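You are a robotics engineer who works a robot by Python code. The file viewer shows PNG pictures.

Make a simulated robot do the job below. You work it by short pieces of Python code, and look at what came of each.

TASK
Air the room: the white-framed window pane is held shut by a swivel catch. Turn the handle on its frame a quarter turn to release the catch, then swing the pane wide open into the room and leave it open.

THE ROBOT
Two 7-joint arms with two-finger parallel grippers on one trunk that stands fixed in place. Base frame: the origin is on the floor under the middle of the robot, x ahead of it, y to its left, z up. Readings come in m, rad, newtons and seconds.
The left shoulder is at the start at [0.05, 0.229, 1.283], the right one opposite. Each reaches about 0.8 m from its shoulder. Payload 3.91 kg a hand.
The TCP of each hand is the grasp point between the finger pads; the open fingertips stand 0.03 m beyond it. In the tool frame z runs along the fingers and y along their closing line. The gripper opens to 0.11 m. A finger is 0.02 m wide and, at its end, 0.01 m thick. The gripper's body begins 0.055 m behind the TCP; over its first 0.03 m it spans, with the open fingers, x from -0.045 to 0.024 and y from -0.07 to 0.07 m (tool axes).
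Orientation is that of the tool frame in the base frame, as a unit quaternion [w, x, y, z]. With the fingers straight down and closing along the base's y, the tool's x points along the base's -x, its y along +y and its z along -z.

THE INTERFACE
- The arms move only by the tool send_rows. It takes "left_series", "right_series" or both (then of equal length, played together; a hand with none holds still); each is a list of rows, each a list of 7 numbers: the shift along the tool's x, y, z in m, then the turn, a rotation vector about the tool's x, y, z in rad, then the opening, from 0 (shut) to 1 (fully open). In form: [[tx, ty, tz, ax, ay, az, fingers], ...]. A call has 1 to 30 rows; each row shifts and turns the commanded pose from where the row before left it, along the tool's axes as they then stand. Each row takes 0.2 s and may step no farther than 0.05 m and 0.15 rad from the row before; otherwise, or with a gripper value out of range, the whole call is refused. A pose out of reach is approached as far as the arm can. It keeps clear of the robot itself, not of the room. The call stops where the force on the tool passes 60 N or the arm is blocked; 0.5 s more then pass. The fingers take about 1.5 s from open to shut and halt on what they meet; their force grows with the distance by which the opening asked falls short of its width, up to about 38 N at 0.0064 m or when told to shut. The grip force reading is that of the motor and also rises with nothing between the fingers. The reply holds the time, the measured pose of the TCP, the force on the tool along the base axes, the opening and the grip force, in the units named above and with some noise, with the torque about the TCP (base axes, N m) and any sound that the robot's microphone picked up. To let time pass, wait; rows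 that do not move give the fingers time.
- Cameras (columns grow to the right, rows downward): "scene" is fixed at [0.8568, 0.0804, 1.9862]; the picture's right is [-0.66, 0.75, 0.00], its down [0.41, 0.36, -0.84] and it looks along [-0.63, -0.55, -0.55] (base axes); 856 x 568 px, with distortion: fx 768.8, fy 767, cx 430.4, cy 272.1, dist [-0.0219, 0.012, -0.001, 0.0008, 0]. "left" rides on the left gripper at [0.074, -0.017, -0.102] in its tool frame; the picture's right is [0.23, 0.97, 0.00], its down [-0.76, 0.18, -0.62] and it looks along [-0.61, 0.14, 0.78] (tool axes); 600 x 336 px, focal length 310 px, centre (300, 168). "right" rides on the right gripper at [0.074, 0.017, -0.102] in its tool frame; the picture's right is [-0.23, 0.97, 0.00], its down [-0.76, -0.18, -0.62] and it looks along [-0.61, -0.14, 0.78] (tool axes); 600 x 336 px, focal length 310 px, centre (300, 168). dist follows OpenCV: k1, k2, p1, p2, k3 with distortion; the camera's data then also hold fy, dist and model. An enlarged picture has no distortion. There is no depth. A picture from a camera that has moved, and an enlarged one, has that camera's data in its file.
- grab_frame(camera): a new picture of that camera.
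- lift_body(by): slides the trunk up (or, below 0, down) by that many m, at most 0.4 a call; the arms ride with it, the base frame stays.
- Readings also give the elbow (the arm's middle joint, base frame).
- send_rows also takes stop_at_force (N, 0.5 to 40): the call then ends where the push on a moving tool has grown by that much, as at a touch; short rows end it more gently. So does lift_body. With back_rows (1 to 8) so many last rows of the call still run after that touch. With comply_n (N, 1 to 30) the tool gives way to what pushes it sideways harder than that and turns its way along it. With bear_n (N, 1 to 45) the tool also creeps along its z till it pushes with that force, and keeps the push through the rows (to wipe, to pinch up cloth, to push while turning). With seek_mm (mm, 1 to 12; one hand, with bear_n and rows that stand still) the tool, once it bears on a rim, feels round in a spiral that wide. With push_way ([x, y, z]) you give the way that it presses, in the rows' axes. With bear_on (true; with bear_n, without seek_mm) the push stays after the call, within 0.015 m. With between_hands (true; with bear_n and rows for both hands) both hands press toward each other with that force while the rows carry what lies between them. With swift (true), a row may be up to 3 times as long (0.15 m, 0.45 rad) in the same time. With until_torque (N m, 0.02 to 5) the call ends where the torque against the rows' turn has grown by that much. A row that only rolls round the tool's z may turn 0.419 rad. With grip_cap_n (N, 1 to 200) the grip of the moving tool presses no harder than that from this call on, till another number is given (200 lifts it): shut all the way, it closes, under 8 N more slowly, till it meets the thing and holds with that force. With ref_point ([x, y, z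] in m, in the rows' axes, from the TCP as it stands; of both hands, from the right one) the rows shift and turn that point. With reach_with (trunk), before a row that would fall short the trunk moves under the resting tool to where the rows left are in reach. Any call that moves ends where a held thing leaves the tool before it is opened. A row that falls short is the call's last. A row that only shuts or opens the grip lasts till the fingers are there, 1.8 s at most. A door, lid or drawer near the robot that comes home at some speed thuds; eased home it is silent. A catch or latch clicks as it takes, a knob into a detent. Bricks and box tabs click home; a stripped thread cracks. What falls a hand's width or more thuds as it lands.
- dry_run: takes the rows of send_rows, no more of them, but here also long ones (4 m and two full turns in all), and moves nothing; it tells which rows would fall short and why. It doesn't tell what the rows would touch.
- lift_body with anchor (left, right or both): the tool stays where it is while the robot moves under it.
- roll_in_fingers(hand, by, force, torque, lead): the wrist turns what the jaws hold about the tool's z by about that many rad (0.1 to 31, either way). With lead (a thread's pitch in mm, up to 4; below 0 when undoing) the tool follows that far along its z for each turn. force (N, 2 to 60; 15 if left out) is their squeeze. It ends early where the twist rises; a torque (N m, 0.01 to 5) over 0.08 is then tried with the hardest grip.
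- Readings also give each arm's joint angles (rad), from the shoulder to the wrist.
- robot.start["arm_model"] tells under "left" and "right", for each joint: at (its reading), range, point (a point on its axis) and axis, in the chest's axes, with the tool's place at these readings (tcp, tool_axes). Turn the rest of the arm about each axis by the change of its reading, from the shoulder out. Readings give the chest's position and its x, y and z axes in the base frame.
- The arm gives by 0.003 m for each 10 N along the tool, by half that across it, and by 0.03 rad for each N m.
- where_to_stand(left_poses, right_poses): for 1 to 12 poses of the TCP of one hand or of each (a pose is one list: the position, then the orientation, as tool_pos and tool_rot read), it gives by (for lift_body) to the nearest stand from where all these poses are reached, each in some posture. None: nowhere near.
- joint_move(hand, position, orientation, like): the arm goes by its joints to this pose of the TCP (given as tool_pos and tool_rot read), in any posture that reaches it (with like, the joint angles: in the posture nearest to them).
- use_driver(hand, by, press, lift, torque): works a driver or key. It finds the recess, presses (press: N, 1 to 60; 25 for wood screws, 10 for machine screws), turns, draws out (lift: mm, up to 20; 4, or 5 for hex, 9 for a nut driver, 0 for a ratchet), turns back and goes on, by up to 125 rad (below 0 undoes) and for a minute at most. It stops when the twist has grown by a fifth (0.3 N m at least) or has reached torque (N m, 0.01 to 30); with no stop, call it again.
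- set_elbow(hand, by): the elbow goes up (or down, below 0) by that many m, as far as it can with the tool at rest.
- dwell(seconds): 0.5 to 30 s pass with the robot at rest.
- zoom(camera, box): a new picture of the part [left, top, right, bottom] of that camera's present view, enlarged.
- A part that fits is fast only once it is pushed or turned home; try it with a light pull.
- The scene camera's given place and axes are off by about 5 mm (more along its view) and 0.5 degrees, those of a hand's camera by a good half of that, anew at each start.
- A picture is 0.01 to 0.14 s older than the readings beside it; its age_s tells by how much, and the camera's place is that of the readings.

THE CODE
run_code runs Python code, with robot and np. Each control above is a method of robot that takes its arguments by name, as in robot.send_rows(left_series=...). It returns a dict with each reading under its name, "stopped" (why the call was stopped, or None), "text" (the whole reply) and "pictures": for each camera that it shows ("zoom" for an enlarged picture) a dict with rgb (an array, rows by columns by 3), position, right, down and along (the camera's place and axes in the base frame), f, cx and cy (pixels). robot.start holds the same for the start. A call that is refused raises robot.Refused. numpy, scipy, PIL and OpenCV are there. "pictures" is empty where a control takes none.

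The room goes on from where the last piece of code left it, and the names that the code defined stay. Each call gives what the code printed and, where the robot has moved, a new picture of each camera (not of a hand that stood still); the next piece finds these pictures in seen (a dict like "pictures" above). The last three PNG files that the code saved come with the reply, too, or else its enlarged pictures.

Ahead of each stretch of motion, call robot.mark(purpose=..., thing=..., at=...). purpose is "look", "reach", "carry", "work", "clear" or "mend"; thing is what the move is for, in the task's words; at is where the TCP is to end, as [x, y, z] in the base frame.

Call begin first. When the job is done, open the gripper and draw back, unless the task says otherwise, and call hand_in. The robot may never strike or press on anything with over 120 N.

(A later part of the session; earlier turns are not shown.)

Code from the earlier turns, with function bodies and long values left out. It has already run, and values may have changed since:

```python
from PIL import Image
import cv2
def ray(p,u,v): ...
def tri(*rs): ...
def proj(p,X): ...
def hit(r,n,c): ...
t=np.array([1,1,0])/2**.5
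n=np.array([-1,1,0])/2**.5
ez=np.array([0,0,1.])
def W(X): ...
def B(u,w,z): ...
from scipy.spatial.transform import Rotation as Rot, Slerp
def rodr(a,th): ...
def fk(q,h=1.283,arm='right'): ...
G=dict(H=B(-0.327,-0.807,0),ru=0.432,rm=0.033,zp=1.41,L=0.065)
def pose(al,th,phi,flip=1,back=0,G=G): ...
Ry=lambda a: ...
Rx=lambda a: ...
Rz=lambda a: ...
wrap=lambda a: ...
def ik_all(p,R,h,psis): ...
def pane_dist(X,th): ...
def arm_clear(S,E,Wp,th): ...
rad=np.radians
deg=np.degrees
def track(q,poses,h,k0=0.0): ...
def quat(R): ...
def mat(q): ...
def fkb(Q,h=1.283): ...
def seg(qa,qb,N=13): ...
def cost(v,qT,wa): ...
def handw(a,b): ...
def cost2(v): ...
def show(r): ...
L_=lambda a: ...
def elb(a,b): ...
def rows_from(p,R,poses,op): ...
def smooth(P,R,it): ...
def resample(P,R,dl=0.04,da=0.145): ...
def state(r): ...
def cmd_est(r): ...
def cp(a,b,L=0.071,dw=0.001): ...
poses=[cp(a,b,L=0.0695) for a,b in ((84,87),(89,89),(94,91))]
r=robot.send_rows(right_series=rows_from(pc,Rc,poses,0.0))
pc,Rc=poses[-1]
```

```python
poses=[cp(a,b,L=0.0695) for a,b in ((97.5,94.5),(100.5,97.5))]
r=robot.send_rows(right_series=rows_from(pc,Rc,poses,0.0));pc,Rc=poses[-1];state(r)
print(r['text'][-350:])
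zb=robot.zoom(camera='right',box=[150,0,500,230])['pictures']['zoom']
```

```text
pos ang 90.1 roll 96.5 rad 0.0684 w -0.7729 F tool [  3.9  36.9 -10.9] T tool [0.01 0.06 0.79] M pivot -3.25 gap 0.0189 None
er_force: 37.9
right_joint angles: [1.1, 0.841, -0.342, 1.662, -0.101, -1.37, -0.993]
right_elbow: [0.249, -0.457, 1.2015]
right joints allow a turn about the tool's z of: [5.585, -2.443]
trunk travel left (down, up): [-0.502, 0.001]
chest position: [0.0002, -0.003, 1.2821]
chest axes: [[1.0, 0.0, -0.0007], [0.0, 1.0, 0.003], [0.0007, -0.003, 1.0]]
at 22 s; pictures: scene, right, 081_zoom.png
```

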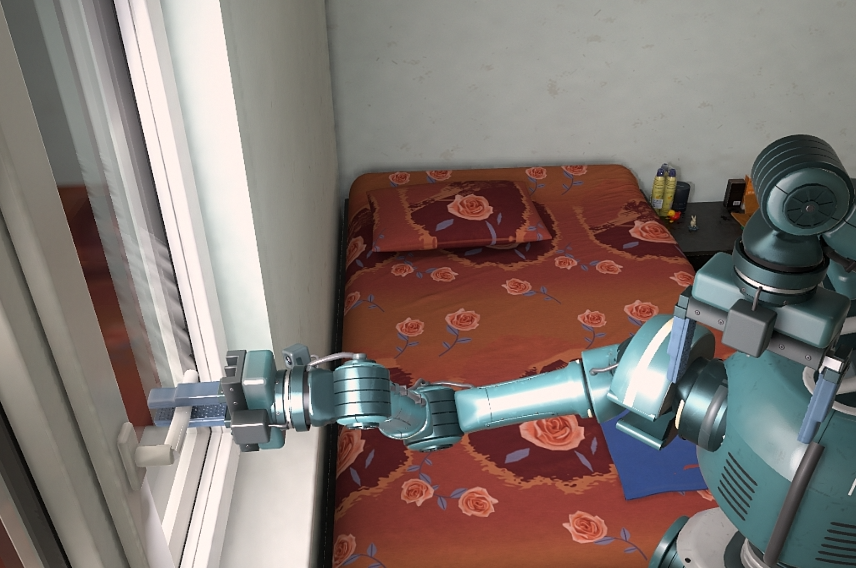

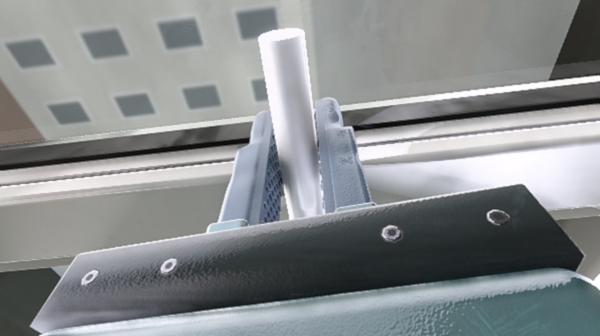

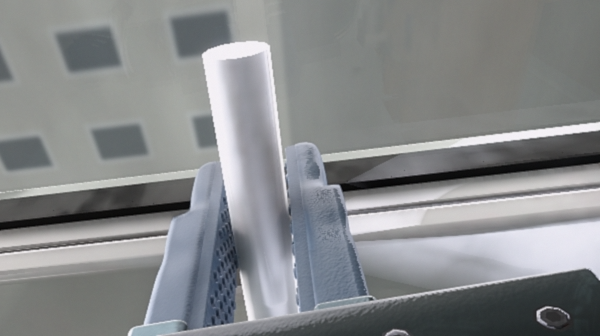

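```python
X=W(hit(ray(zb,236.5,50),n,-0.7735));print('lever angle',deg(np.arctan2(0.1055-X[0],1.4175-X[2])))
G['L']=0.0688
robot.mark(purpose='work',thing='window pane',at=L_(pose(rad(90),rad(85),0)[0]))
poses=[cp(95,93.5,L=0.069),pose(rad(90),rad(0.4),0),pose(rad(90),rad(1.0),0),pose(rad(90),rad(1.6),0)]
r=robot.send_rows(right_series=rows_from(pc,Rc,poses,0.0));pc,Rc=poses[-1];state(r)
```

```text
lever angle 90.41035633556932
pos ang 90.1 roll 90.2 rad 0.0709 w -0.7649 F tool [3.1 7.7 0.9] T tool [ 0.01 -0.03 -0.11] M pivot -0.43 gap 0.0166 None
at 23 s; pictures: scene, right
```

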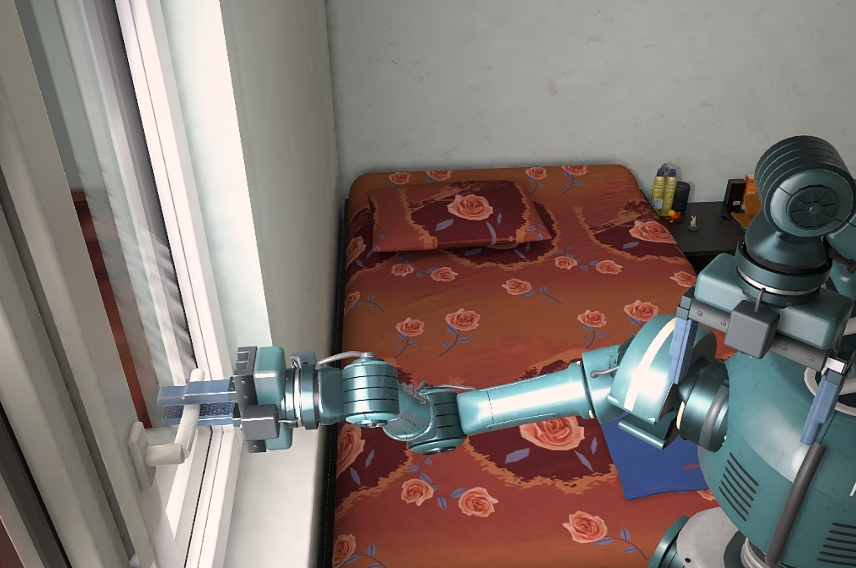

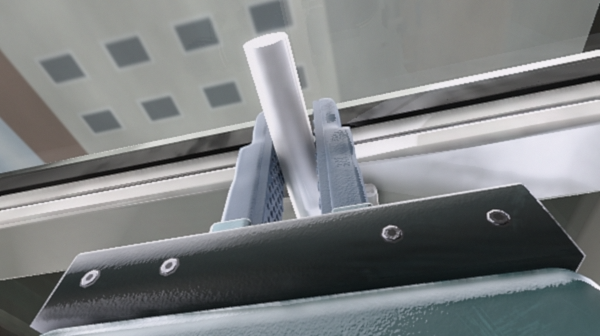

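```python
G['zp']=1.4155
def ramp(a,b,N):
    w=np.minimum(np.minimum(np.arange(1,N+1),np.arange(N,0,-1))/3,1);return a+(b-a)*np.cumsum(w)/w.sum()
def st2(r):
    p=np.array(r['right_tool_pos']);R=mat(r['right_tool_rot']);d=W(p-G['H'])
    th=np.arctan2(d[1],d[0])-np.arctan2(G['rm'],G['ru']-G['L'])
    q=np.array(r['right_joint angles']);h=r['chest position'][2];_,_,pts,_=fk(q,h)
    print('th %.1f'%deg(th),'yaw %.1f'%deg(np.arctan2(R[:,2]@t,-R[:,2]@n)),'rad %.4f'%np.hypot(d[0],d[1]),W(p),'F',(R.T@r['right_wrist_force']).round(1),'T',(R.T@r['right_wrist_torque']).round(2),'gap',r['right_finger_gap'],'q',q,'E',r['right_elbow'],'h',h,'clr %.3f'%arm_clear(pts[1],pts[3],pts[5],th),r['stopped'])
    if 'short' in r['text'] or 'sound' in r['text']: print(r['text'][-400:])
poses=[pose(rad(90),rad(x),0) for x in ramp(1.6,45,18)]
rows=rows_from(pc,Rc,poses,0.0)
d=robot.dry_run(right_series=rows+rows_from(*poses[-1],[pose(rad(90),rad(x),0) for x in (50,55,60,65,70,75,80,85,88)],0.0));print(d['text'])
if 'every row' in robot.dry_run(right_series=rows)['text']:
    r=robot.send_rows(right_series=rows);pc,Rc=poses[-1];st2(r)
```

```text
every row is in reach
th 45.0 yaw 45.0 rad 0.3619 [-0.0961 -0.5283  1.4172] F [ 5.9 -1.5  1.5] T [ 0.21 -0.02 -0.05] gap 0.0166 q [ 0.421  0.881  1.068  2.4    1.269 -1.641 -1.381] E [0.1368, -0.4787, 1.1183] h 1.2821 clr 0.218 None
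at 27 s; pictures: scene, right
```

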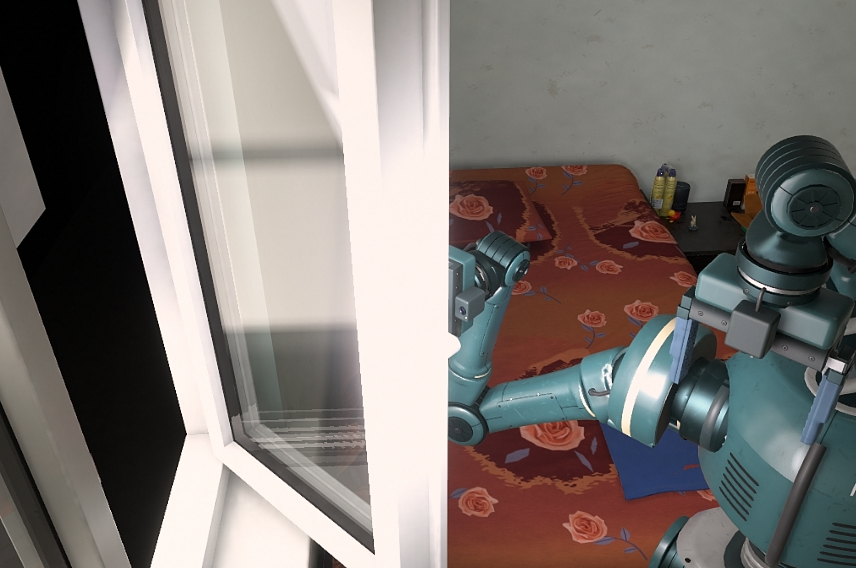

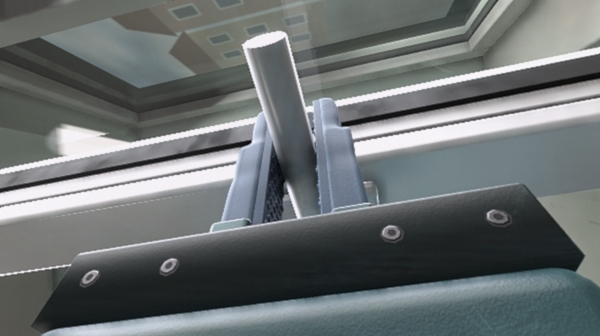

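```python
np.set_printoptions(precision=3,suppress=True,linewidth=200)
qn=np.array(r['right_joint angles'])
for x in ik_all(pc,Rc,1.283,rad(np.arange(-70,41,10))):
    if x[1][5]<0: print(int(round(deg(x[0]))),x[1],x[2],'mg %.2f'%x[4])
ths=np.arange(47.5,90.1,2.5);S=np.array([0.05,-0.229,1.283])
# check the tracker on the stretch just done
tr=track(np.array([1.1,0.841,-0.342,1.662,-0.101,-1.37,-0.9]),[pose(rad(90),rad(b),0) for b in np.arange(0,45.1,2.5)],1.283);print('pred',tr[-1][0],'real',qn)
starts=[qn]+[x[1] for x in ik_all(pc,Rc,1.283,rad([-15,-25,-35])) if x[1][5]<0 and x[1][1]<1.57]
for q in starts:
    tr=track(q,[pose(rad(90),rad(b),0) for b in ths],1.283);print('start',q)
    for b,x in list(zip(ths,tr))[5::2]: print('  ',b,x[0],x[1],'clr %.3f err %.3f'%(arm_clear(S,x[1],x[2],rad(b)),x[3]))
```

```text
-70 [ 1.522  2.387 -0.958  2.409  1.711 -0.366 -1.256] [-0.164 -0.453  1.305] mg 0.10
-60 [ 1.715  2.299 -1.028  2.409  1.621 -0.53  -1.22 ] [-0.143 -0.472  1.265] mg 0.10
-50 [ 1.938  2.223 -1.131  2.409  1.56  -0.695 -1.214] [-0.115 -0.486  1.229] mg 0.10
-40 [-0.947  0.977  1.869  2.409  1.509 -0.86  -1.223] [-0.081 -0.497  1.196] mg 0.10
-40 [ 2.195  2.164 -1.272  2.409  1.509 -0.86  -1.223] [-0.081 -0.497  1.196] mg 0.10
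-30 [-0.658  1.011  1.695  2.409  1.463 -1.025 -1.24 ] [-0.042 -0.502  1.168] mg 0.10
-30 [ 2.484  2.13  -1.446  2.409  1.463 -1.025 -1.24 ] [-0.042 -0.502  1.168] mg 0.10
-20 [-0.353  1.016  1.505  2.409  1.417 -1.188 -1.264] [ 0.001 -0.503  1.145] mg 0.10
-20 [ 2.788  2.125 -1.637  2.409  1.417 -1.188 -1.264] [ 0.001 -0.503  1.145] mg 0.10
-10 [-0.058  0.991  1.323  2.409  1.369 -1.351 -1.294] [ 0.046 -0.499  1.129] mg 0.10
0 [ 0.21   0.939  1.171  2.409  1.318 -1.512 -1.332] [ 0.093 -0.49   1.12 ] mg 0.10
10 [ 0.443  0.868  1.056  2.409  1.26  -1.67  -1.378] [ 0.139 -0.477  1.118] mg 0.10
20 [ 0.645  0.783  0.976  2.409  1.194 -1.826 -1.434] [ 0.184 -0.459  1.124] mg 0.10
30 [ 0.821  0.69   0.926  2.409  1.114 -1.977 -1.505] [ 0.226 -0.439  1.136] mg 0.03
pred [ 0.37   0.893  1.09   2.409  1.28  -1.619 -1.362] real [ 0.421  0.881  1.068  2.4    1.269 -1.641 -1.381]
start [ 0.421  0.881  1.068  2.4    1.269 -1.641 -1.381]
   60.0 [ 0.504  0.925  1.403  2.209  1.75  -1.928 -1.472] [ 0.135 -0.488  1.135] clr 0.129 err 0.000
   65.0 [ 0.453  0.971  1.512  2.101  1.888 -1.972 -1.496] [ 0.12  -0.496  1.141] clr 0.104 err 0.000
   70.0 [ 0.303  1.016  1.653  1.976  2.027 -1.976 -1.548] [ 0.092 -0.503  1.143] clr 0.081 err 0.000
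   75.0 [ 0.11   1.05   1.8    1.836  2.159 -1.981 -1.623] [ 0.06  -0.508  1.146] clr 0.061 err 0.000
   80.0 [-0.14   1.067  1.955  1.68   2.294 -1.987 -1.727] [ 0.024 -0.509  1.152] clr 0.052 err 0.000
   85.0 [-0.462  1.058  2.108  1.507  2.452 -1.996 -1.878] [-0.02  -0.508  1.165] clr 0.050 err 0.000
   90.0 [-0.917  0.988  2.211  1.31   2.695 -2.002 -2.14 ] [-0.082 -0.497  1.197] clr 0.076 err 0.000
start [-0.203  1.007  1.412  2.409  1.394 -1.27  -1.278]
   60.0 [-0.106  0.932  1.7    2.209  1.909 -1.568 -1.568] [ 0.03  -0.49   1.115] clr 0.190 err 0.000
   65.0 [-0.09   0.949  1.77   2.101  2.03  -1.676 -1.62 ] [ 0.031 -0.492  1.119] clr 0.151 err 0.000
   70.0 [-0.084  0.979  1.831  1.976  2.13  -1.785 -1.659] [ 0.032 -0.497  1.127] clr 0.115 err 0.000
   75.0 [-0.086  1.022  1.886  1.836  2.213 -1.894 -1.688] [ 0.031 -0.503  1.139] clr 0.078 err 0.000
   80.0 [-0.095  1.076  1.937  1.68   2.281 -2.005 -1.71 ] [ 0.03  -0.511  1.153] clr 0.049 err 0.000
   85.0 [-0.437  1.065  2.102  1.507  2.442 -2.005 -1.866] [-0.016 -0.509  1.165] clr 0.047 err 0.000
   90.0 [-0.907  0.992  2.211  1.31   2.689 -2.005 -2.133] [-0.08  -0.497  1.196] clr 0.074 err 0.000
start [-0.506  1.018  1.601  2.409  1.44  -1.107 -1.251]
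   60.0 [-0.391  0.898  1.83   2.209  2.001 -1.399 -1.636] [-0.023 -0.483  1.12 ] clr 0.207 err 0.000
   65.0 [-0.372  0.903  1.89   2.101  2.125 -1.519 -1.708] [-0.02  -0.484  1.12 ] clr 0.172 err 0.000
   70.0 [-0.366  0.925  1.943  1.976  2.227 -1.639 -1.761] [-0.018 -0.488  1.125] clr 0.137 err 0.000
   75.0 [-0.371  0.961  1.992  1.836  2.311 -1.761 -1.802] [-0.017 -0.494  1.135] clr 0.106 err 0.000
   80.0 [-0.386  1.01   2.041  1.68   2.379 -1.885 -1.832] [-0.015 -0.501  1.148] clr 0.074 err 0.000
   85.0 [-0.571  1.024  2.132  1.507  2.498 -1.955 -1.935] [-0.038 -0.503  1.165] clr 0.063 err 0.000
   90.0 [-0.987  0.959  2.203  1.31   2.738 -1.982 -2.19 ] [-0.094 -0.492  1.202] clr 0.085 err 0.000
start [-0.805  0.998  1.786  2.409  1.486 -0.942 -1.23 ]
   60.0 [-0.65   0.844  1.934  2.209  2.107 -1.239 -1.722] [-0.072 -0.473  1.134] clr 0.215 err 0.000
   65.0 [-0.622  0.842  1.977  2.101  2.233 -1.374 -1.809] [-0.069 -0.473  1.131] clr 0.185 err 0.000
   70.0 [-0.611  0.858  2.018  1.976  2.336 -1.509 -1.874] [-0.065 -0.475  1.133] clr 0.155 err 0.000
   75.0 [-0.615  0.89   2.057  1.836  2.419 -1.643 -1.922] [-0.062 -0.481  1.14 ] clr 0.127 err 0.000
   80.0 [-0.632  0.935  2.098  1.68   2.487 -1.78  -1.959] [-0.059 -0.489  1.152] clr 0.100 err 0.000
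   85.0 [-0.661  0.994  2.146  1.507  2.541 -1.92  -1.986] [-0.054 -0.498  1.167] clr 0.075 err 0.000
   90.0 [-0.946  0.976  2.208  1.31   2.712 -1.994 -2.16 ] [-0.087 -0.495  1.199] clr 0.079 err 0.000
at 27 s; pictures: none, as the robot has not moved
```

```python
def side(q,h):
    _,_,pts,_=fk(q,h);S_=pts[1];v=pts[5]-S_;nn=np.cross(ez,v);nn/=np.linalg.norm(nn)
    return (pts[3]-S_)@nn
print('now',side(qn,1.283))
for nm,ps_,h in (('back2',[pose(rad(90),rad(b),0) for b in (44,43)],1.283),('back3',[pose(rad(90),rad(b),0) for b in (44,43,42)],1.283),
   ('yaw4',[pose(rad(90),rad(45),rad(f)) for f in (2,4)],1.283),('yaw8',[pose(rad(90),rad(45),rad(f)) for f in (2,4,6,8)],1.283),('yaw-6',[pose(rad(90),rad(45),rad(-f)) for f in (2,4,6)],1.283),
   ('pitch+5',[(pc,Rc@Rot.from_rotvec([rad(f),0,0]).as_matrix()) for f in (2,5)],1.283),('pitch-5',[(pc,Rc@Rot.from_rotvec([-rad(f),0,0]).as_matrix()) for f in (2,5)],1.283),
   ('roll+4',[(pc,Rc@Rot.from_rotvec([0,0,rad(f)]).as_matrix()) for f in (2,4)],1.283),('roll-4',[(pc,Rc@Rot.from_rotvec([0,0,-rad(f)]).as_matrix()) for f in (2,4)],1.283),
   ('down3',[(pc+ez*d_,Rc) for d_ in (.01,.02,.03)],1.283),('down8',[(pc+ez*d_,Rc) for d_ in np.arange(.01,.081,.01)],1.283)):
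    tr=track(qn,ps_,h);print(nm,tr[-1][0],'side %.4f'%side(tr[-1][0],h))
for ps in (-35,-40,-45):
  q=[x[1] for x in ik_all(pc,Rc,1.283,rad([ps])) if x[1][5]<0 and x[1][1]<1.57][0]
  for phe in (0,15):
    tr=track(q,[pose(rad(90),rad(b),rad(phe*np.clip((b-55)/35,0,1))) for b in ths],1.283);print('start',ps,phe,q)
    for b,x in list(zip(ths,tr))[11::2]: print('  ',b,x[0],x[1],'clr %.3f err %.3f'%(arm_clear(S,x[1],x[2],rad(b)),x[3]))
```

```text
now 0.005981501531865651
back2 [ 0.404  0.886  1.012  2.418  1.193 -1.613 -1.345] side -0.0145
back3 [ 0.399  0.891  0.982  2.42   1.155 -1.595 -1.331] side -0.0245
yaw4 [ 0.402  0.893  1.054  2.447  1.195 -1.655 -1.323] side -0.0048
yaw8 [ 0.388  0.912  1.034  2.482  1.119 -1.663 -1.272] side -0.0169
yaw-6 [ 0.435  0.862  1.084  2.348  1.374 -1.649 -1.439] side 0.0155
pitch+5 [ 0.417  0.797  1.084  2.437  1.237 -1.589 -1.425] side 0.0163
pitch-5 [ 0.415  0.956  1.05   2.376  1.305 -1.706 -1.324] side -0.0074
roll+4 [ 0.424  0.875  1.066  2.409  1.266 -1.656 -1.304] side 0.0067
roll-4 [ 0.408  0.881  1.073  2.409  1.27  -1.645 -1.44 ] side 0.0032
down3 [ 0.464  1.002  1.013  2.348  1.288 -1.631 -1.302] side -0.0065
down8 [ 0.533  1.209  0.917  2.227  1.337 -1.564 -1.215] side -0.0323
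start -35 0 [-0.805  0.998  1.786  2.409  1.486 -0.942 -1.23 ]
   75.0 [-0.615  0.89   2.057  1.836  2.419 -1.643 -1.922] [-0.062 -0.481  1.14 ] clr 0.127 err 0.000
   80.0 [-0.632  0.935  2.098  1.68   2.487 -1.78  -1.959] [-0.059 -0.489  1.152] clr 0.100 err 0.000
   85.0 [-0.661  0.994  2.146  1.507  2.541 -1.92  -1.986] [-0.054 -0.498  1.167] clr 0.075 err 0.000
   90.0 [-0.946  0.976  2.208  1.31   2.712 -1.994 -2.16 ] [-0.087 -0.495  1.199] clr 0.079 err 0.000
start -35 15 [-0.805  0.998  1.786  2.409  1.486 -0.942 -1.23 ]
   75.0 [-0.632  0.844  2.109  1.923  2.322 -1.576 -1.872] [-0.072 -0.472  1.133] clr 0.133 err 0.000
   80.0 [-0.651  0.874  2.159  1.788  2.371 -1.69  -1.917] [-0.072 -0.477  1.142] clr 0.110 err 0.000
   85.0 [-0.683  0.916  2.212  1.635  2.405 -1.806 -1.961] [-0.07  -0.485  1.154] clr 0.089 err 0.000
   90.0 [-0.731  0.971  2.276  1.463  2.423 -1.926 -2.006] [-0.068 -0.493  1.171] clr 0.069 err 0.000
start -40 0 [-0.947  0.977  1.869  2.409  1.509 -0.86  -1.223]
   75.0 [-0.711  0.856  2.075  1.836  2.47  -1.597 -1.978] [-0.081 -0.475  1.145] clr 0.136 err 0.000
   80.0 [-0.728  0.9    2.111  1.68   2.537 -1.738 -2.017] [-0.077 -0.482  1.156] clr 0.111 err 0.000
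   85.0 [-0.758  0.958  2.155  1.507  2.591 -1.884 -2.045] [-0.071 -0.492  1.171] clr 0.088 err 0.000
   90.0 [-0.997  0.955  2.202  1.31   2.745 -1.979 -2.198] [-0.096 -0.491  1.203] clr 0.086 err 0.000
start -40 15 [-0.947  0.977  1.869  2.409  1.509 -0.86  -1.223]
   75.0 [-0.729  0.804  2.124  1.923  2.376 -1.519 -1.927] [-0.093 -0.464  1.139] clr 0.142 err 0.000
   80.0 [-0.746  0.832  2.167  1.788  2.425 -1.637 -1.975] [-0.092 -0.469  1.146] clr 0.122 err 0.000
   85.0 [-0.777  0.872  2.214  1.635  2.461 -1.756 -2.02 ] [-0.09  -0.477  1.158] clr 0.103 err 0.000
   90.0 [-0.824  0.925  2.27   1.463  2.483 -1.879 -2.066] [-0.087 -0.486  1.174] clr 0.083 err 0.000
start -45 0 [-1.08   0.951  1.944  2.409  1.534 -0.778 -1.217]
   75.0 [-0.79   0.827  2.086  1.836  2.515 -1.559 -2.027] [-0.097 -0.469  1.151] clr 0.143 err 0.000
   80.0 [-0.805  0.87   2.118  1.68   2.581 -1.706 -2.067] [-0.092 -0.477  1.161] clr 0.121 err 0.000
   85.0 [-0.836  0.928  2.157  1.507  2.634 -1.856 -2.096] [-0.085 -0.487  1.176] clr 0.097 err 0.000
   90.0 [-1.083  0.918  2.187  1.31   2.801 -1.956 -2.263] [-0.11  -0.485  1.211] clr 0.097 err 0.000
start -45 15 [-1.08   0.951  1.944  2.409  1.534 -0.778 -1.217]
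   75.0 [-0.809  0.77   2.132  1.923  2.425 -1.473 -1.977] [-0.11  -0.457  1.145] clr 0.149 err 0.000
   80.0 [-0.823  0.796  2.17   1.788  2.474 -1.595 -2.026] [-0.108 -0.462  1.152] clr 0.130 err 0.000
   85.0 [-0.852  0.835  2.211  1.635  2.511 -1.718 -2.071] [-0.106 -0.47   1.163] clr 0.112 err 0.000
   90.0 [-0.897  0.887  2.26   1.463  2.534 -1.843 -2.117] [-0.102 -0.479  1.178] clr 0.094 err 0.000
at 27 s; pictures: none, as the robot has not moved
```

```python
poses=[pose(rad(90),rad(b),0) for b in (44,43)]
robot.mark(purpose='work',thing='window pane',at=L_(pose(rad(90),rad(85),0)[0]))
r=robot.send_rows(right_series=rows_from(pc,Rc,poses,0.0));pc,Rc=poses[-1];st2(r)
sd=side(np.array(r['right_joint angles']),1.283);print(sd)
if sd<-0.005:
    r=robot.set_elbow(hand='right',by=0.085);st2(r);print(r['text'][-250:])
```

```text
th 42.8 yaw 43.0 rad 0.3623 [-0.085 -0.537  1.417] F [ 7.1 -1.1  1.4] T [0.05 0.08 0.14] gap 0.0166 q [ 0.408  0.888  1.011  2.41   1.19  -1.602 -1.353] E [0.1316, -0.4793, 1.1185] h 1.2822 clr 0.233 None
-0.013752308737936366
th 42.8 yaw 42.9 rad 0.3626 [-0.085 -0.537  1.417] F [6.6 0.3 1.3] T [ 0.17 -0.08  0.05] gap 0.0166 q [-0.693  1.051  1.677  2.412  1.36  -0.993 -1.159] E [-0.0397, -0.5085, 1.181] h 1.2824 clr 0.238 None
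93, 1.051, 1.677, 2.412, 1.36, -0.993, -1.159]
right_elbow: [-0.0397, -0.5085, 1.181]
trunk travel left (down, up): [-0.503, 0.0]
chest position: [-0.0003, -0.0015, 1.2824]
chest axes: [[1.0, 0.0, -0.0001], [0.0, 1.0, 0.0012], [0.0001, -0.0012, 1.0]]
at 30 s; pictures: scene, right
```

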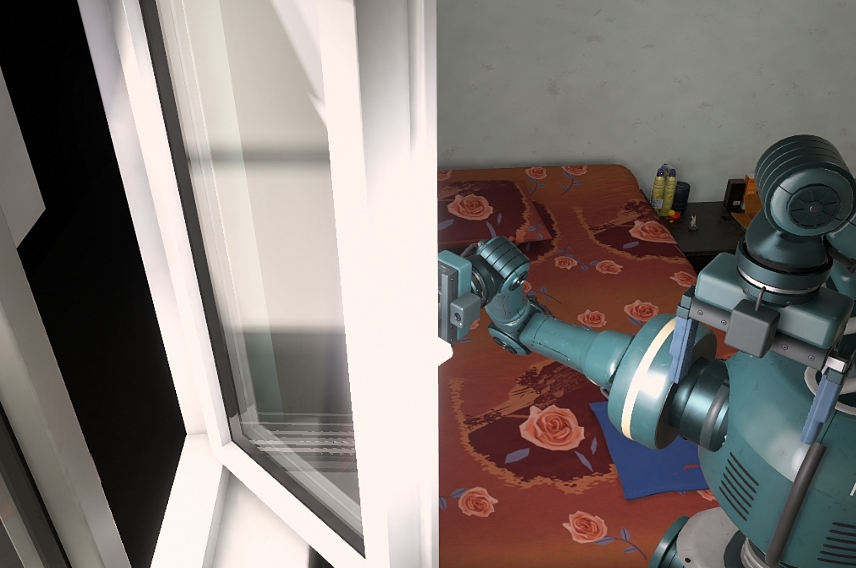

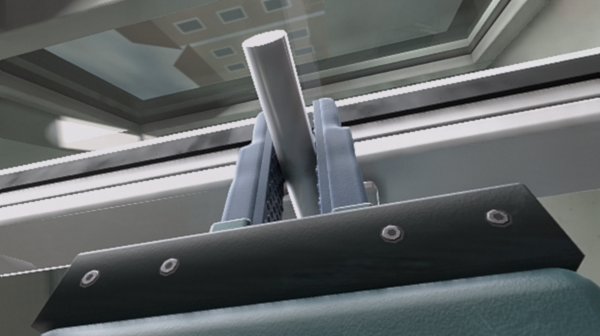

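```python
qn=np.array(r['right_joint angles'])
ths=np.arange(45,90.1,2.5)
tr=track(qn,[pose(rad(90),rad(b),0) for b in ths],1.283)
for b,x in list(zip(ths,tr))[10:]: print('  ',b,x[0],x[1],'clr %.3f err %.3f'%(arm_clear(S,x[1],x[2],rad(b)),x[3]))
def overlay(th,r,name='a.png'):
    p=seen['scene'];im=cv2.resize(p['rgb'],None,fx=2,fy=2,interpolation=cv2.INTER_CUBIC)
    rr=t*np.cos(th)+n*np.sin(th);m=n*np.cos(th)-t*np.sin(th)
    px=lambda X:tuple(int(round(2*v)) for v in proj(p,X))
    for a,b in ((0.467,-0.013),(0.467,-0.08)):
        cv2.line(im,px(G['H']+a*rr+b*m+ez),px(G['H']+a*rr+b*m+1.8*ez),(255,0,0),1)
    _,_,pts,_=fk(np.array(r['right_joint angles']))
    for a,b in ((1,3),(3,5)): cv2.line(im,px(pts[a]),px(pts[b]),(255,255,0),1)
    for f in (0,0.4,0.7,1):
        X=pts[1]+(pts[3]-pts[1])*f;cv2.circle(im,px(X),int(2*0.05*p['f']/((X-p['position'])@p['along'])),(255,255,0),1)
    Image.fromarray(im).save(name)
overlay(rad(42.8),r)
```

```text
70.0 [-0.513  0.887  1.991  1.976  2.289 -1.561 -1.825] [-0.046 -0.481  1.129] clr 0.150 err 0.000
   72.5 [-0.514  0.902  2.013  1.908  2.333 -1.626 -1.85 ] [-0.045 -0.483  1.132] clr 0.133 err 0.000
   75.0 [-0.518  0.92   2.034  1.836  2.373 -1.69  -1.871] [-0.044 -0.486  1.137] clr 0.119 err 0.000
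   77.5 [-0.525  0.942  2.056  1.76   2.409 -1.755 -1.89 ] [-0.042 -0.49   1.142] clr 0.105 err 0.000
   80.0 [-0.535  0.967  2.079  1.68   2.441 -1.821 -1.906] [-0.041 -0.494  1.149] clr 0.090 err 0.000
   82.5 [-0.547  0.995  2.103  1.596  2.47  -1.889 -1.92 ] [-0.039 -0.498  1.156] clr 0.078 err 0.000
   85.0 [-0.563  1.027  2.13   1.507  2.495 -1.958 -1.931] [-0.037 -0.503  1.165] clr 0.062 err 0.000
   87.5 [-0.761  1.     2.181  1.412  2.603 -1.966 -2.045] [-0.064 -0.499  1.18 ] clr 0.071 err 0.000
   90.0 [-0.978  0.963  2.204  1.31   2.733 -1.984 -2.184] [-0.093 -0.493  1.201] clr 0.083 err 0.000
at 30 s; pictures: a.png
```

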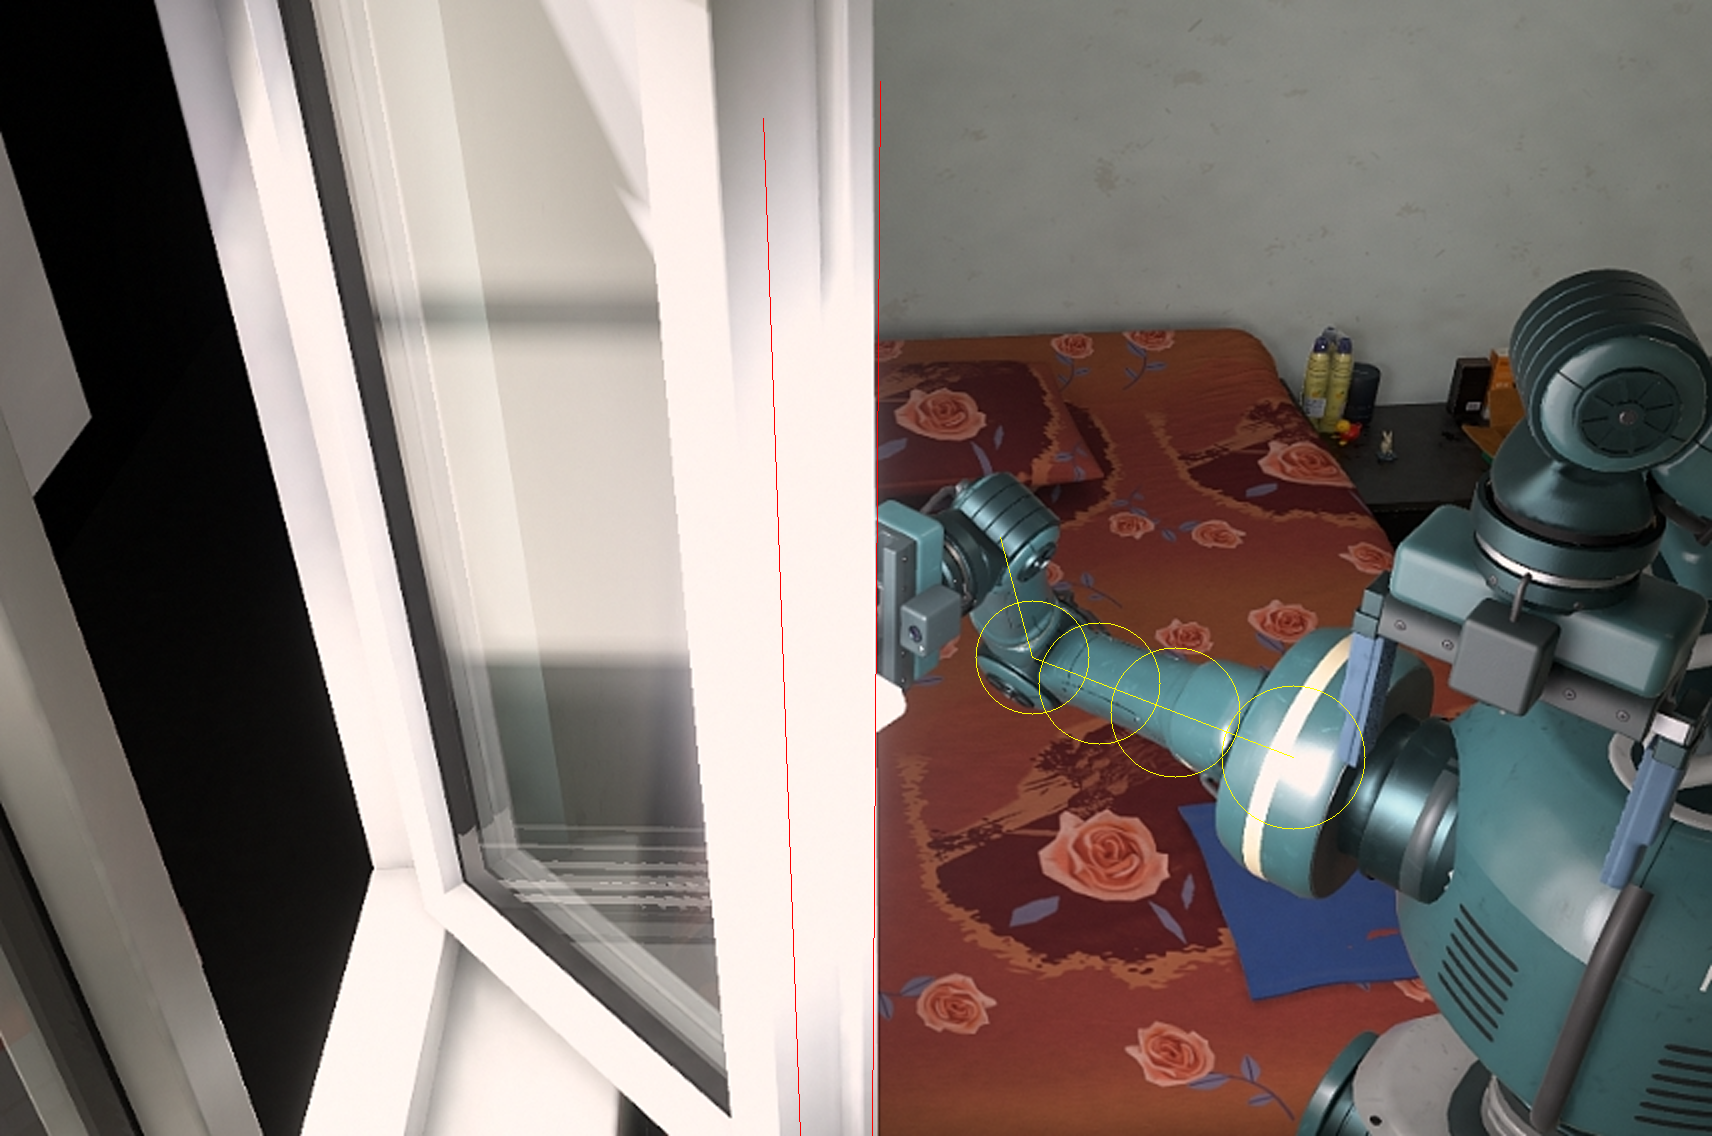

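```python
r=robot.set_elbow(hand='right',by=0.04);st2(r)
qn=np.array(r['right_joint angles'])
tr=track(qn,[pose(rad(90),rad(b),0) for b in ths],1.283)
cl={b:arm_clear(S,x[1],x[2],rad(b)) for b,x in zip(ths,tr)};print({float(k):round(float(v),3) for k,v in cl.items() if k>70})
end=max(b for b in ths if b<=85 and all(cl[c]>0.088 for c in ths if c<=b));print(end)
G['ru']=0.4310
poses=[pose(rad(90),rad(x),0) for x in ramp(43,end,20)]
rows=rows_from(pc,Rc,poses,0.0)
d=robot.dry_run(right_series=rows);print(d['text'])
if 'every row' in d['text']:
    r=robot.send_rows(right_series=rows);pc,Rc=poses[-1];st2(r)
```

```text
th 42.8 yaw 42.9 rad 0.3626 [-0.085 -0.537  1.417] F [ 5.8 -0.5  0.4] T [ 0.13 -0.05  0.04] gap 0.0166 q [-0.693  1.051  1.677  2.412  1.36  -0.993 -1.159] E [-0.0397, -0.5085, 1.181] h 1.2824 clr 0.238 None
{72.5: 0.133, 75.0: 0.119, 77.5: 0.105, 80.0: 0.09, 82.5: 0.078, 85.0: 0.062, 87.5: 0.071, 90.0: 0.083}
80.0
every row is in reach
th 79.9 yaw 80.6 rad 0.3650 [-0.297 -0.443  1.418] F [-4.1 -2.1  0.1] T [ 0.04 -0.22  0.16] gap 0.0166 q [-0.525  0.979  2.073  1.665  2.442 -1.827 -1.909] E [-0.0366, -0.4959, 1.1519] h 1.2832 clr 0.088 None
at 36 s; pictures: scene, right
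```

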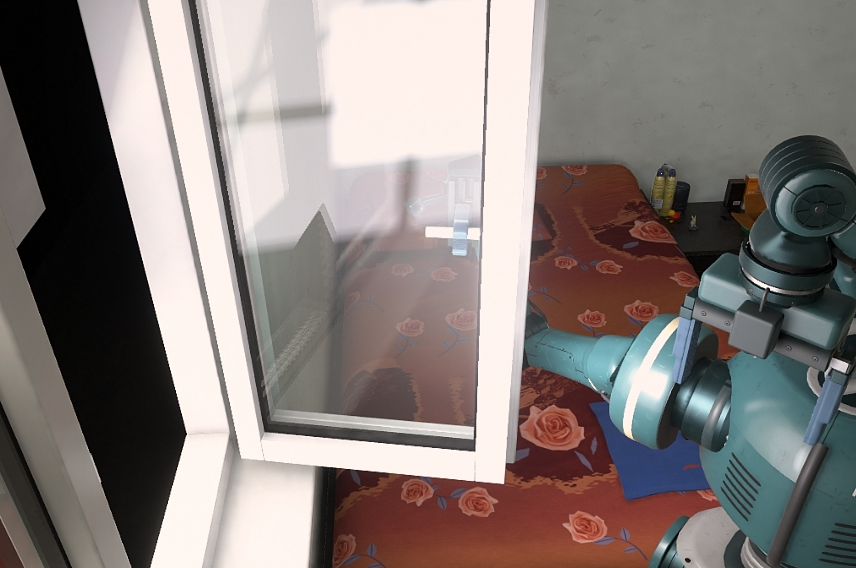

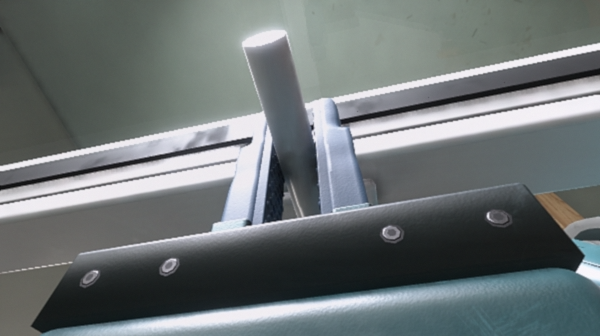

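```python
qn=np.array(r['right_joint angles'])
def away(th,N=8,dm=0.11,dr=0.03,dz=0.0,yaw=35):
    p,R=pose(rad(90),rad(th),0);a=rad(th)
    rr=t*np.cos(a)+n*np.sin(a);m=n*np.cos(a)-t*np.sin(a)
    return [(p+f*(dm*m+dr*rr+dz*ez),Rot.from_rotvec(-ez*rad(yaw)*f).as_matrix()@R) for f in ramp(0,1,N)]
G['ru']=0.4325
for end in (87.5,):
    bs=np.linspace(80,end,7)[1:];ps1=[pose(rad(90),rad(b),0) for b in bs]
    tr=track(qn,ps1,1.283)
    for b,x in zip(bs,tr): print('  ',b,x[0],x[1],'clr %.3f err %.3f'%(arm_clear(S,x[1],x[2],rad(b)),x[3]))
    for kw in (dict(),dict(yaw=20),dict(yaw=20,dr=0.05),dict(yaw=45,dr=0.02)):
        aw=away(end,**kw);t2=track(tr[-1][0],aw,1.283)
        print(kw,[round(float(arm_clear(S,x[1],x[2],rad(end))),3) for x in t2],t2[-1][0],max(x[3] for x in t2))
        print(robot.dry_run(right_series=rows_from(pc,Rc,ps1+aw,0.0))['text'])
overlay(rad(79.9),r)
```

```text
81.25 [-0.532  0.983  2.089  1.639  2.452 -1.859 -1.908] [-0.038 -0.497  1.152] clr 0.082 err 0.000
   82.5 [-0.538  0.998  2.101  1.596  2.466 -1.892 -1.915] [-0.037 -0.499  1.156] clr 0.077 err 0.000
   83.75 [-0.546  1.013  2.115  1.552  2.479 -1.926 -1.921] [-0.036 -0.501  1.161] clr 0.069 err 0.000
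   85.0 [-0.554  1.03   2.128  1.507  2.491 -1.961 -1.926] [-0.035 -0.503  1.165] clr 0.061 err 0.000
   86.25 [-0.563  1.048  2.143  1.46   2.501 -1.996 -1.93 ] [-0.034 -0.506  1.17 ] clr 0.054 err 0.000
   87.5 [-0.668  1.034  2.173  1.412  2.556 -1.998 -1.988] [-0.048 -0.504  1.177] clr 0.059 err 0.000
{} [0.061, 0.067, 0.077, 0.084, 0.092, 0.126, 0.131, 0.133] [-1.047  0.76   2.526  1.329  2.335 -1.859 -2.167] 3.664023879597351e-06
every row is in reach
{'yaw': 20} [0.064, 0.074, 0.088, 0.102, 0.114, 0.123, 0.125, 0.126] [-1.131  0.817  2.468  1.17   2.537 -1.998 -2.236] 0.007466594593286204
every row is in reach
{'yaw': 20, 'dr': 0.05} [0.064, 0.074, 0.09, 0.105, 0.118, 0.129, 0.132, 0.134] [-1.13   0.772  2.476  1.21   2.577 -2.    -2.209] 0.008115582484294014
every row is in reach
{'yaw': 45, 'dr': 0.02} [0.061, 0.066, 0.073, 0.082, 0.09, 0.128, 0.133, 0.136] [-0.987  0.729  2.521  1.459  2.197 -1.744 -2.119] 8.293375122631385e-06
every row is in reach
at 36 s; pictures: scene, a.png
```

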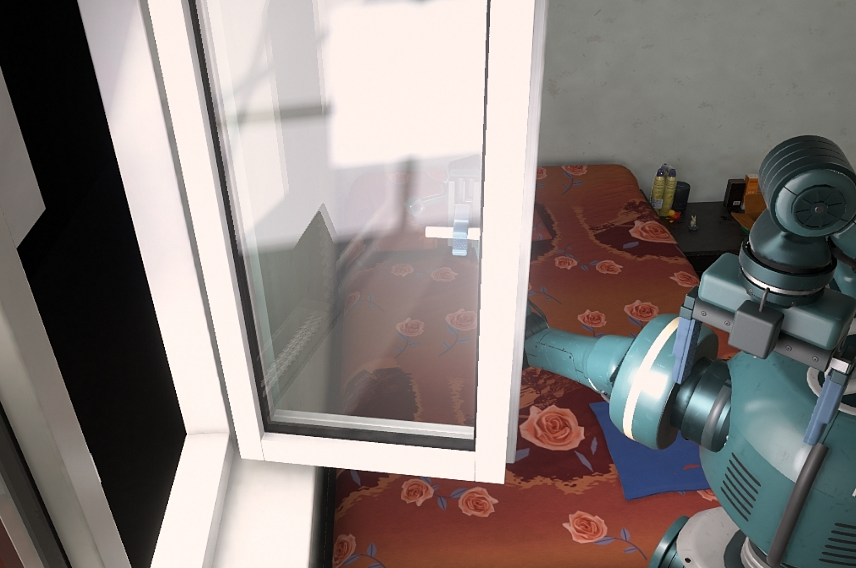

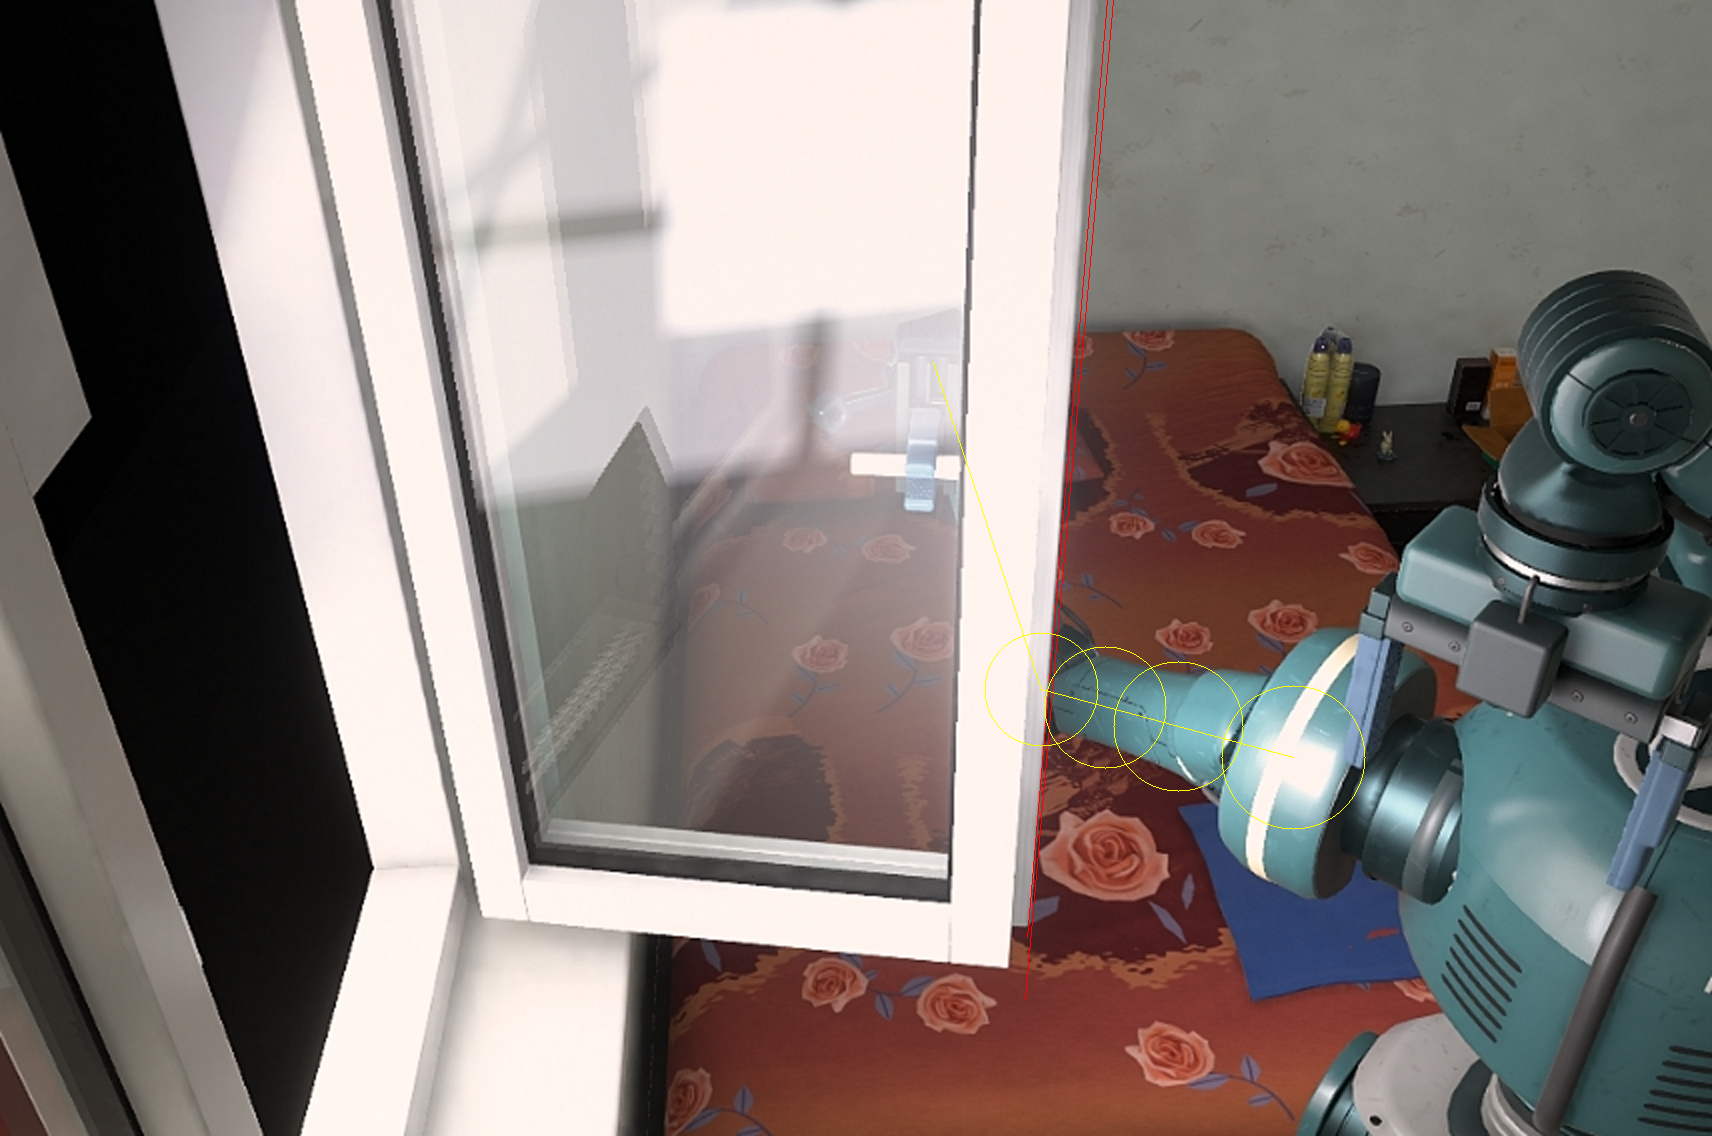

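```python
poses=[pose(rad(90),rad(x),0) for x in ramp(80,84,5)]
robot.mark(purpose='work',thing='window pane',at=L_(poses[-1][0]))
r=robot.send_rows(right_series=rows_from(pc,Rc,poses,0.0));pc,Rc=poses[-1];st2(r)
qn=np.array(r['right_joint angles'])
aw=away(84,dm=0.13,dr=0.02,yaw=30);t2=track(qn,aw,1.283)
print([round(float(arm_clear(S,x[1],x[2],rad(84))),3) for x in t2],t2[-1][0],max(x[3] for x in t2),W(t2[-1][2]))
print(robot.dry_run(right_series=rows_from(pc,Rc,aw,1.0))['text'])
```

```text
th 81.6 yaw 84.5 rad 0.3649 [-0.307 -0.443  1.418] F [-4.1  5.6 26.9] T [0.02 0.11 0.18] gap 0.0166 q [-0.534  1.021  2.093  1.571  2.478 -1.918 -1.916] E [-0.0344, -0.503, 1.1603] h 1.2825 clr 0.077 None
[0.067, 0.07, 0.074, 0.086, 0.096, 0.098, 0.098, 0.098] [-0.704  0.911  2.498  1.444  2.113 -2.003 -2.032] 0.037580408757301634 [-0.585 -0.314  1.388]
every row is in reach
at 38 s; pictures: scene, right, left
```

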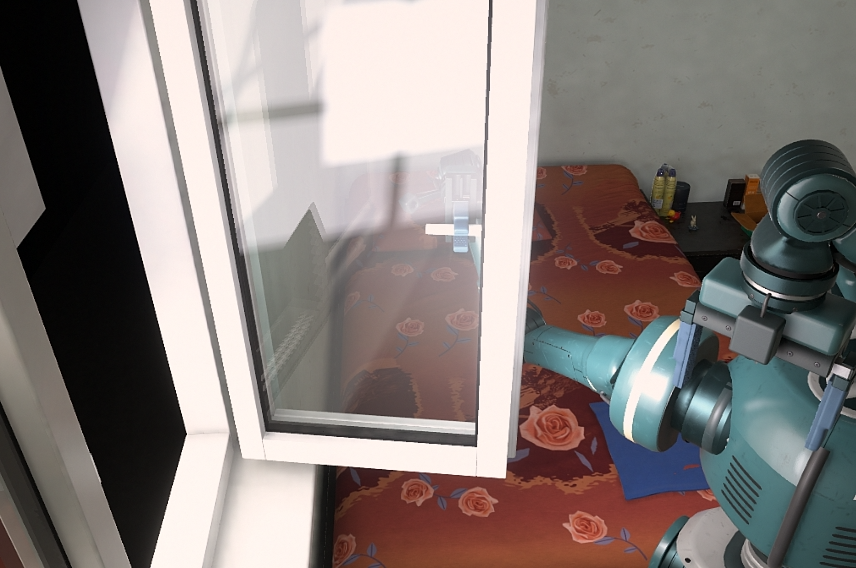

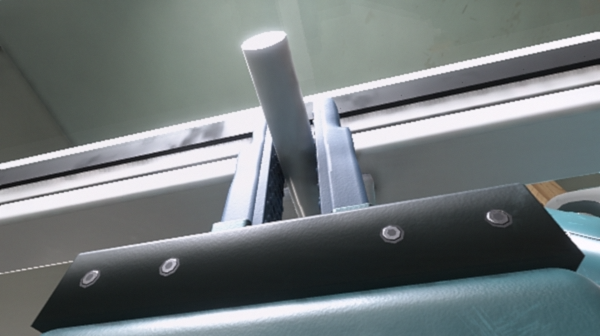

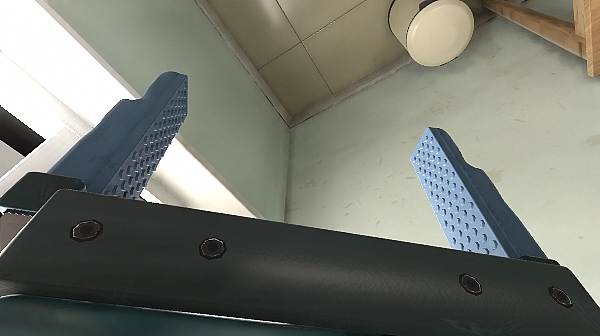

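```python
print(r['chest position'],r['chest axes'],r['right_wrist_force'])
poses=[pose(rad(90),rad(x),0) for x in (82.8,81.8)]
robot.mark(purpose='clear',thing='window handle',at=L_(away(81.8,dm=0.11,dr=0.02,yaw=30)[-1][0]))
r=robot.send_rows(right_series=rows_from(pc,Rc,poses,0.0));pc,Rc=poses[-1];st2(r)
qn=np.array(r['right_joint angles'])
for kw in (dict(dm=0.11,dr=0.02,yaw=30),dict(dm=0.11,dr=0.02,yaw=15),dict(dm=0.12,dr=0.03,yaw=22)):
    aw=away(81.8,N=12,**kw);t2=track(qn,aw,1.283)
    print([round(float(arm_clear(S,x[1],x[2],rad(81.6))),3) for x in t2],t2[-1][0],max(x[3] for x in t2),W(t2[-1][2]))
    print(robot.dry_run(right_series=rows_from(pc,Rc,aw,1.0))['text'])
```

```text
[0.003, 0.0031, 1.2825] [[1.0, 0.0, -0.0034], [0.0, 1.0, -0.0034], [0.0034, 0.0034, 1.0]] [18.1, 20.2, -6.0]
th 81.6 yaw 83.1 rad 0.3648 [-0.308 -0.443  1.418] F [-1.6 -1.2  2. ] T [ 0.02 -0.35  0.13] gap 0.0166 q [-0.552  1.     2.093  1.604  2.477 -1.871 -1.925] E [-0.0425, -0.5005, 1.1555] h 1.2817 clr 0.080 None
[0.083, 0.084, 0.087, 0.089, 0.091, 0.094, 0.097, 0.1, 0.103, 0.106, 0.108, 0.116] [-0.789  0.882  2.558  1.537  2.168 -1.921 -1.939] 5.869387258012693e-07 [-0.564 -0.289  1.415]
every row is in reach
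[0.083, 0.083, 0.085, 0.086, 0.087, 0.088, 0.09, 0.097, 0.103, 0.11, 0.114, 0.116] [-0.885  0.914  2.511  1.358  2.384 -2.007 -2.016] 1.4594887690733234e-06 [-0.589 -0.332  1.415]
every row is in reach
[0.083, 0.084, 0.086, 0.088, 0.09, 0.092, 0.094, 0.101, 0.107, 0.111, 0.113, 0.115] [-0.81   0.899  2.552  1.433  2.271 -2.007 -1.972] 0.009585780618536363 [-0.584 -0.304  1.407]
every row is in reach
at 38 s; pictures: scene, left
```

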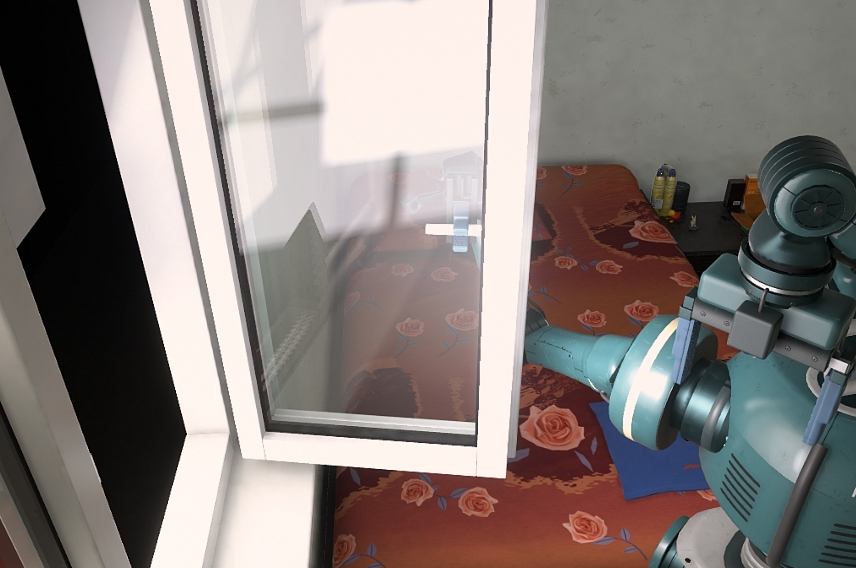

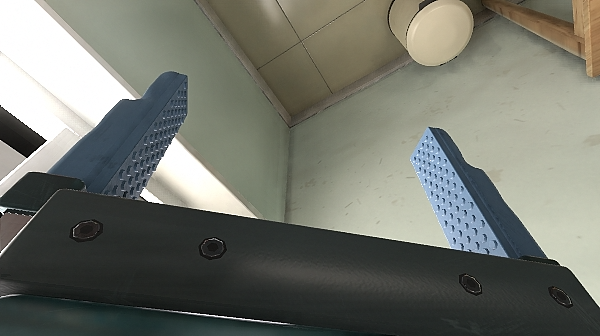

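```python
aw=away(81.8,N=9,dm=0.11,dr=0.02,yaw=30)
robot.mark(purpose='clear',thing='window handle',at=L_(aw[-1][0]))
poses=[(pc,Rc)]+aw
r=robot.send_rows(right_series=rows_from(pc,Rc,poses,[0.45]+[1.0]*9));pc,Rc=poses[-1];show(r)
_,_,pts,_=fk(np.array(r['right_joint angles']));print('arm clr',arm_clear(S,pts[3],pts[5],rad(81.6)))
a=robot.grab_frame(camera='scene')['pictures']['scene']['rgb']
r=robot.dwell(seconds=2)
b=robot.grab_frame(camera='scene')['pictures']['scene']['rgb']
print([int(np.argmax(np.abs(np.diff(x[440:450,480:540].astype(float).mean((0,2))))))+480 for x in (seen['scene']['rgb'],a,b)])
_=robot.zoom(camera='scene',box=[360,100,600,300])
```

```text
{'stopped': None, 'time': 42.3, 'right_tool_pos': [-0.0071, -0.5836, 1.4102], 'right_tool_rot': [0.531, -0.528, 0.468, -0.469], 'right_wrist_force': [0.0, 0.0, -0.3], 'right_wrist_torque': [-0.01, 0.0, 0.01], 'right_finger_gap': 0.1102, 'right_gripper_force': 0.1, 'right_joint angles': [-0.902, 0.768, 2.491, 1.527, 2.286, -1.81, -2.039], 'right_elbow': [-0.1305, -0.452, 1.1614], "right joints allow a turn about the tool's z of": [5.236, -1.047], 'chest position': [-0.0003, 0.0003, 1.2806]}
arm clr 0.13577185105756553
[507, 507, 507]
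at 44 s; pictures: scene, right, 113_zoom.png
```

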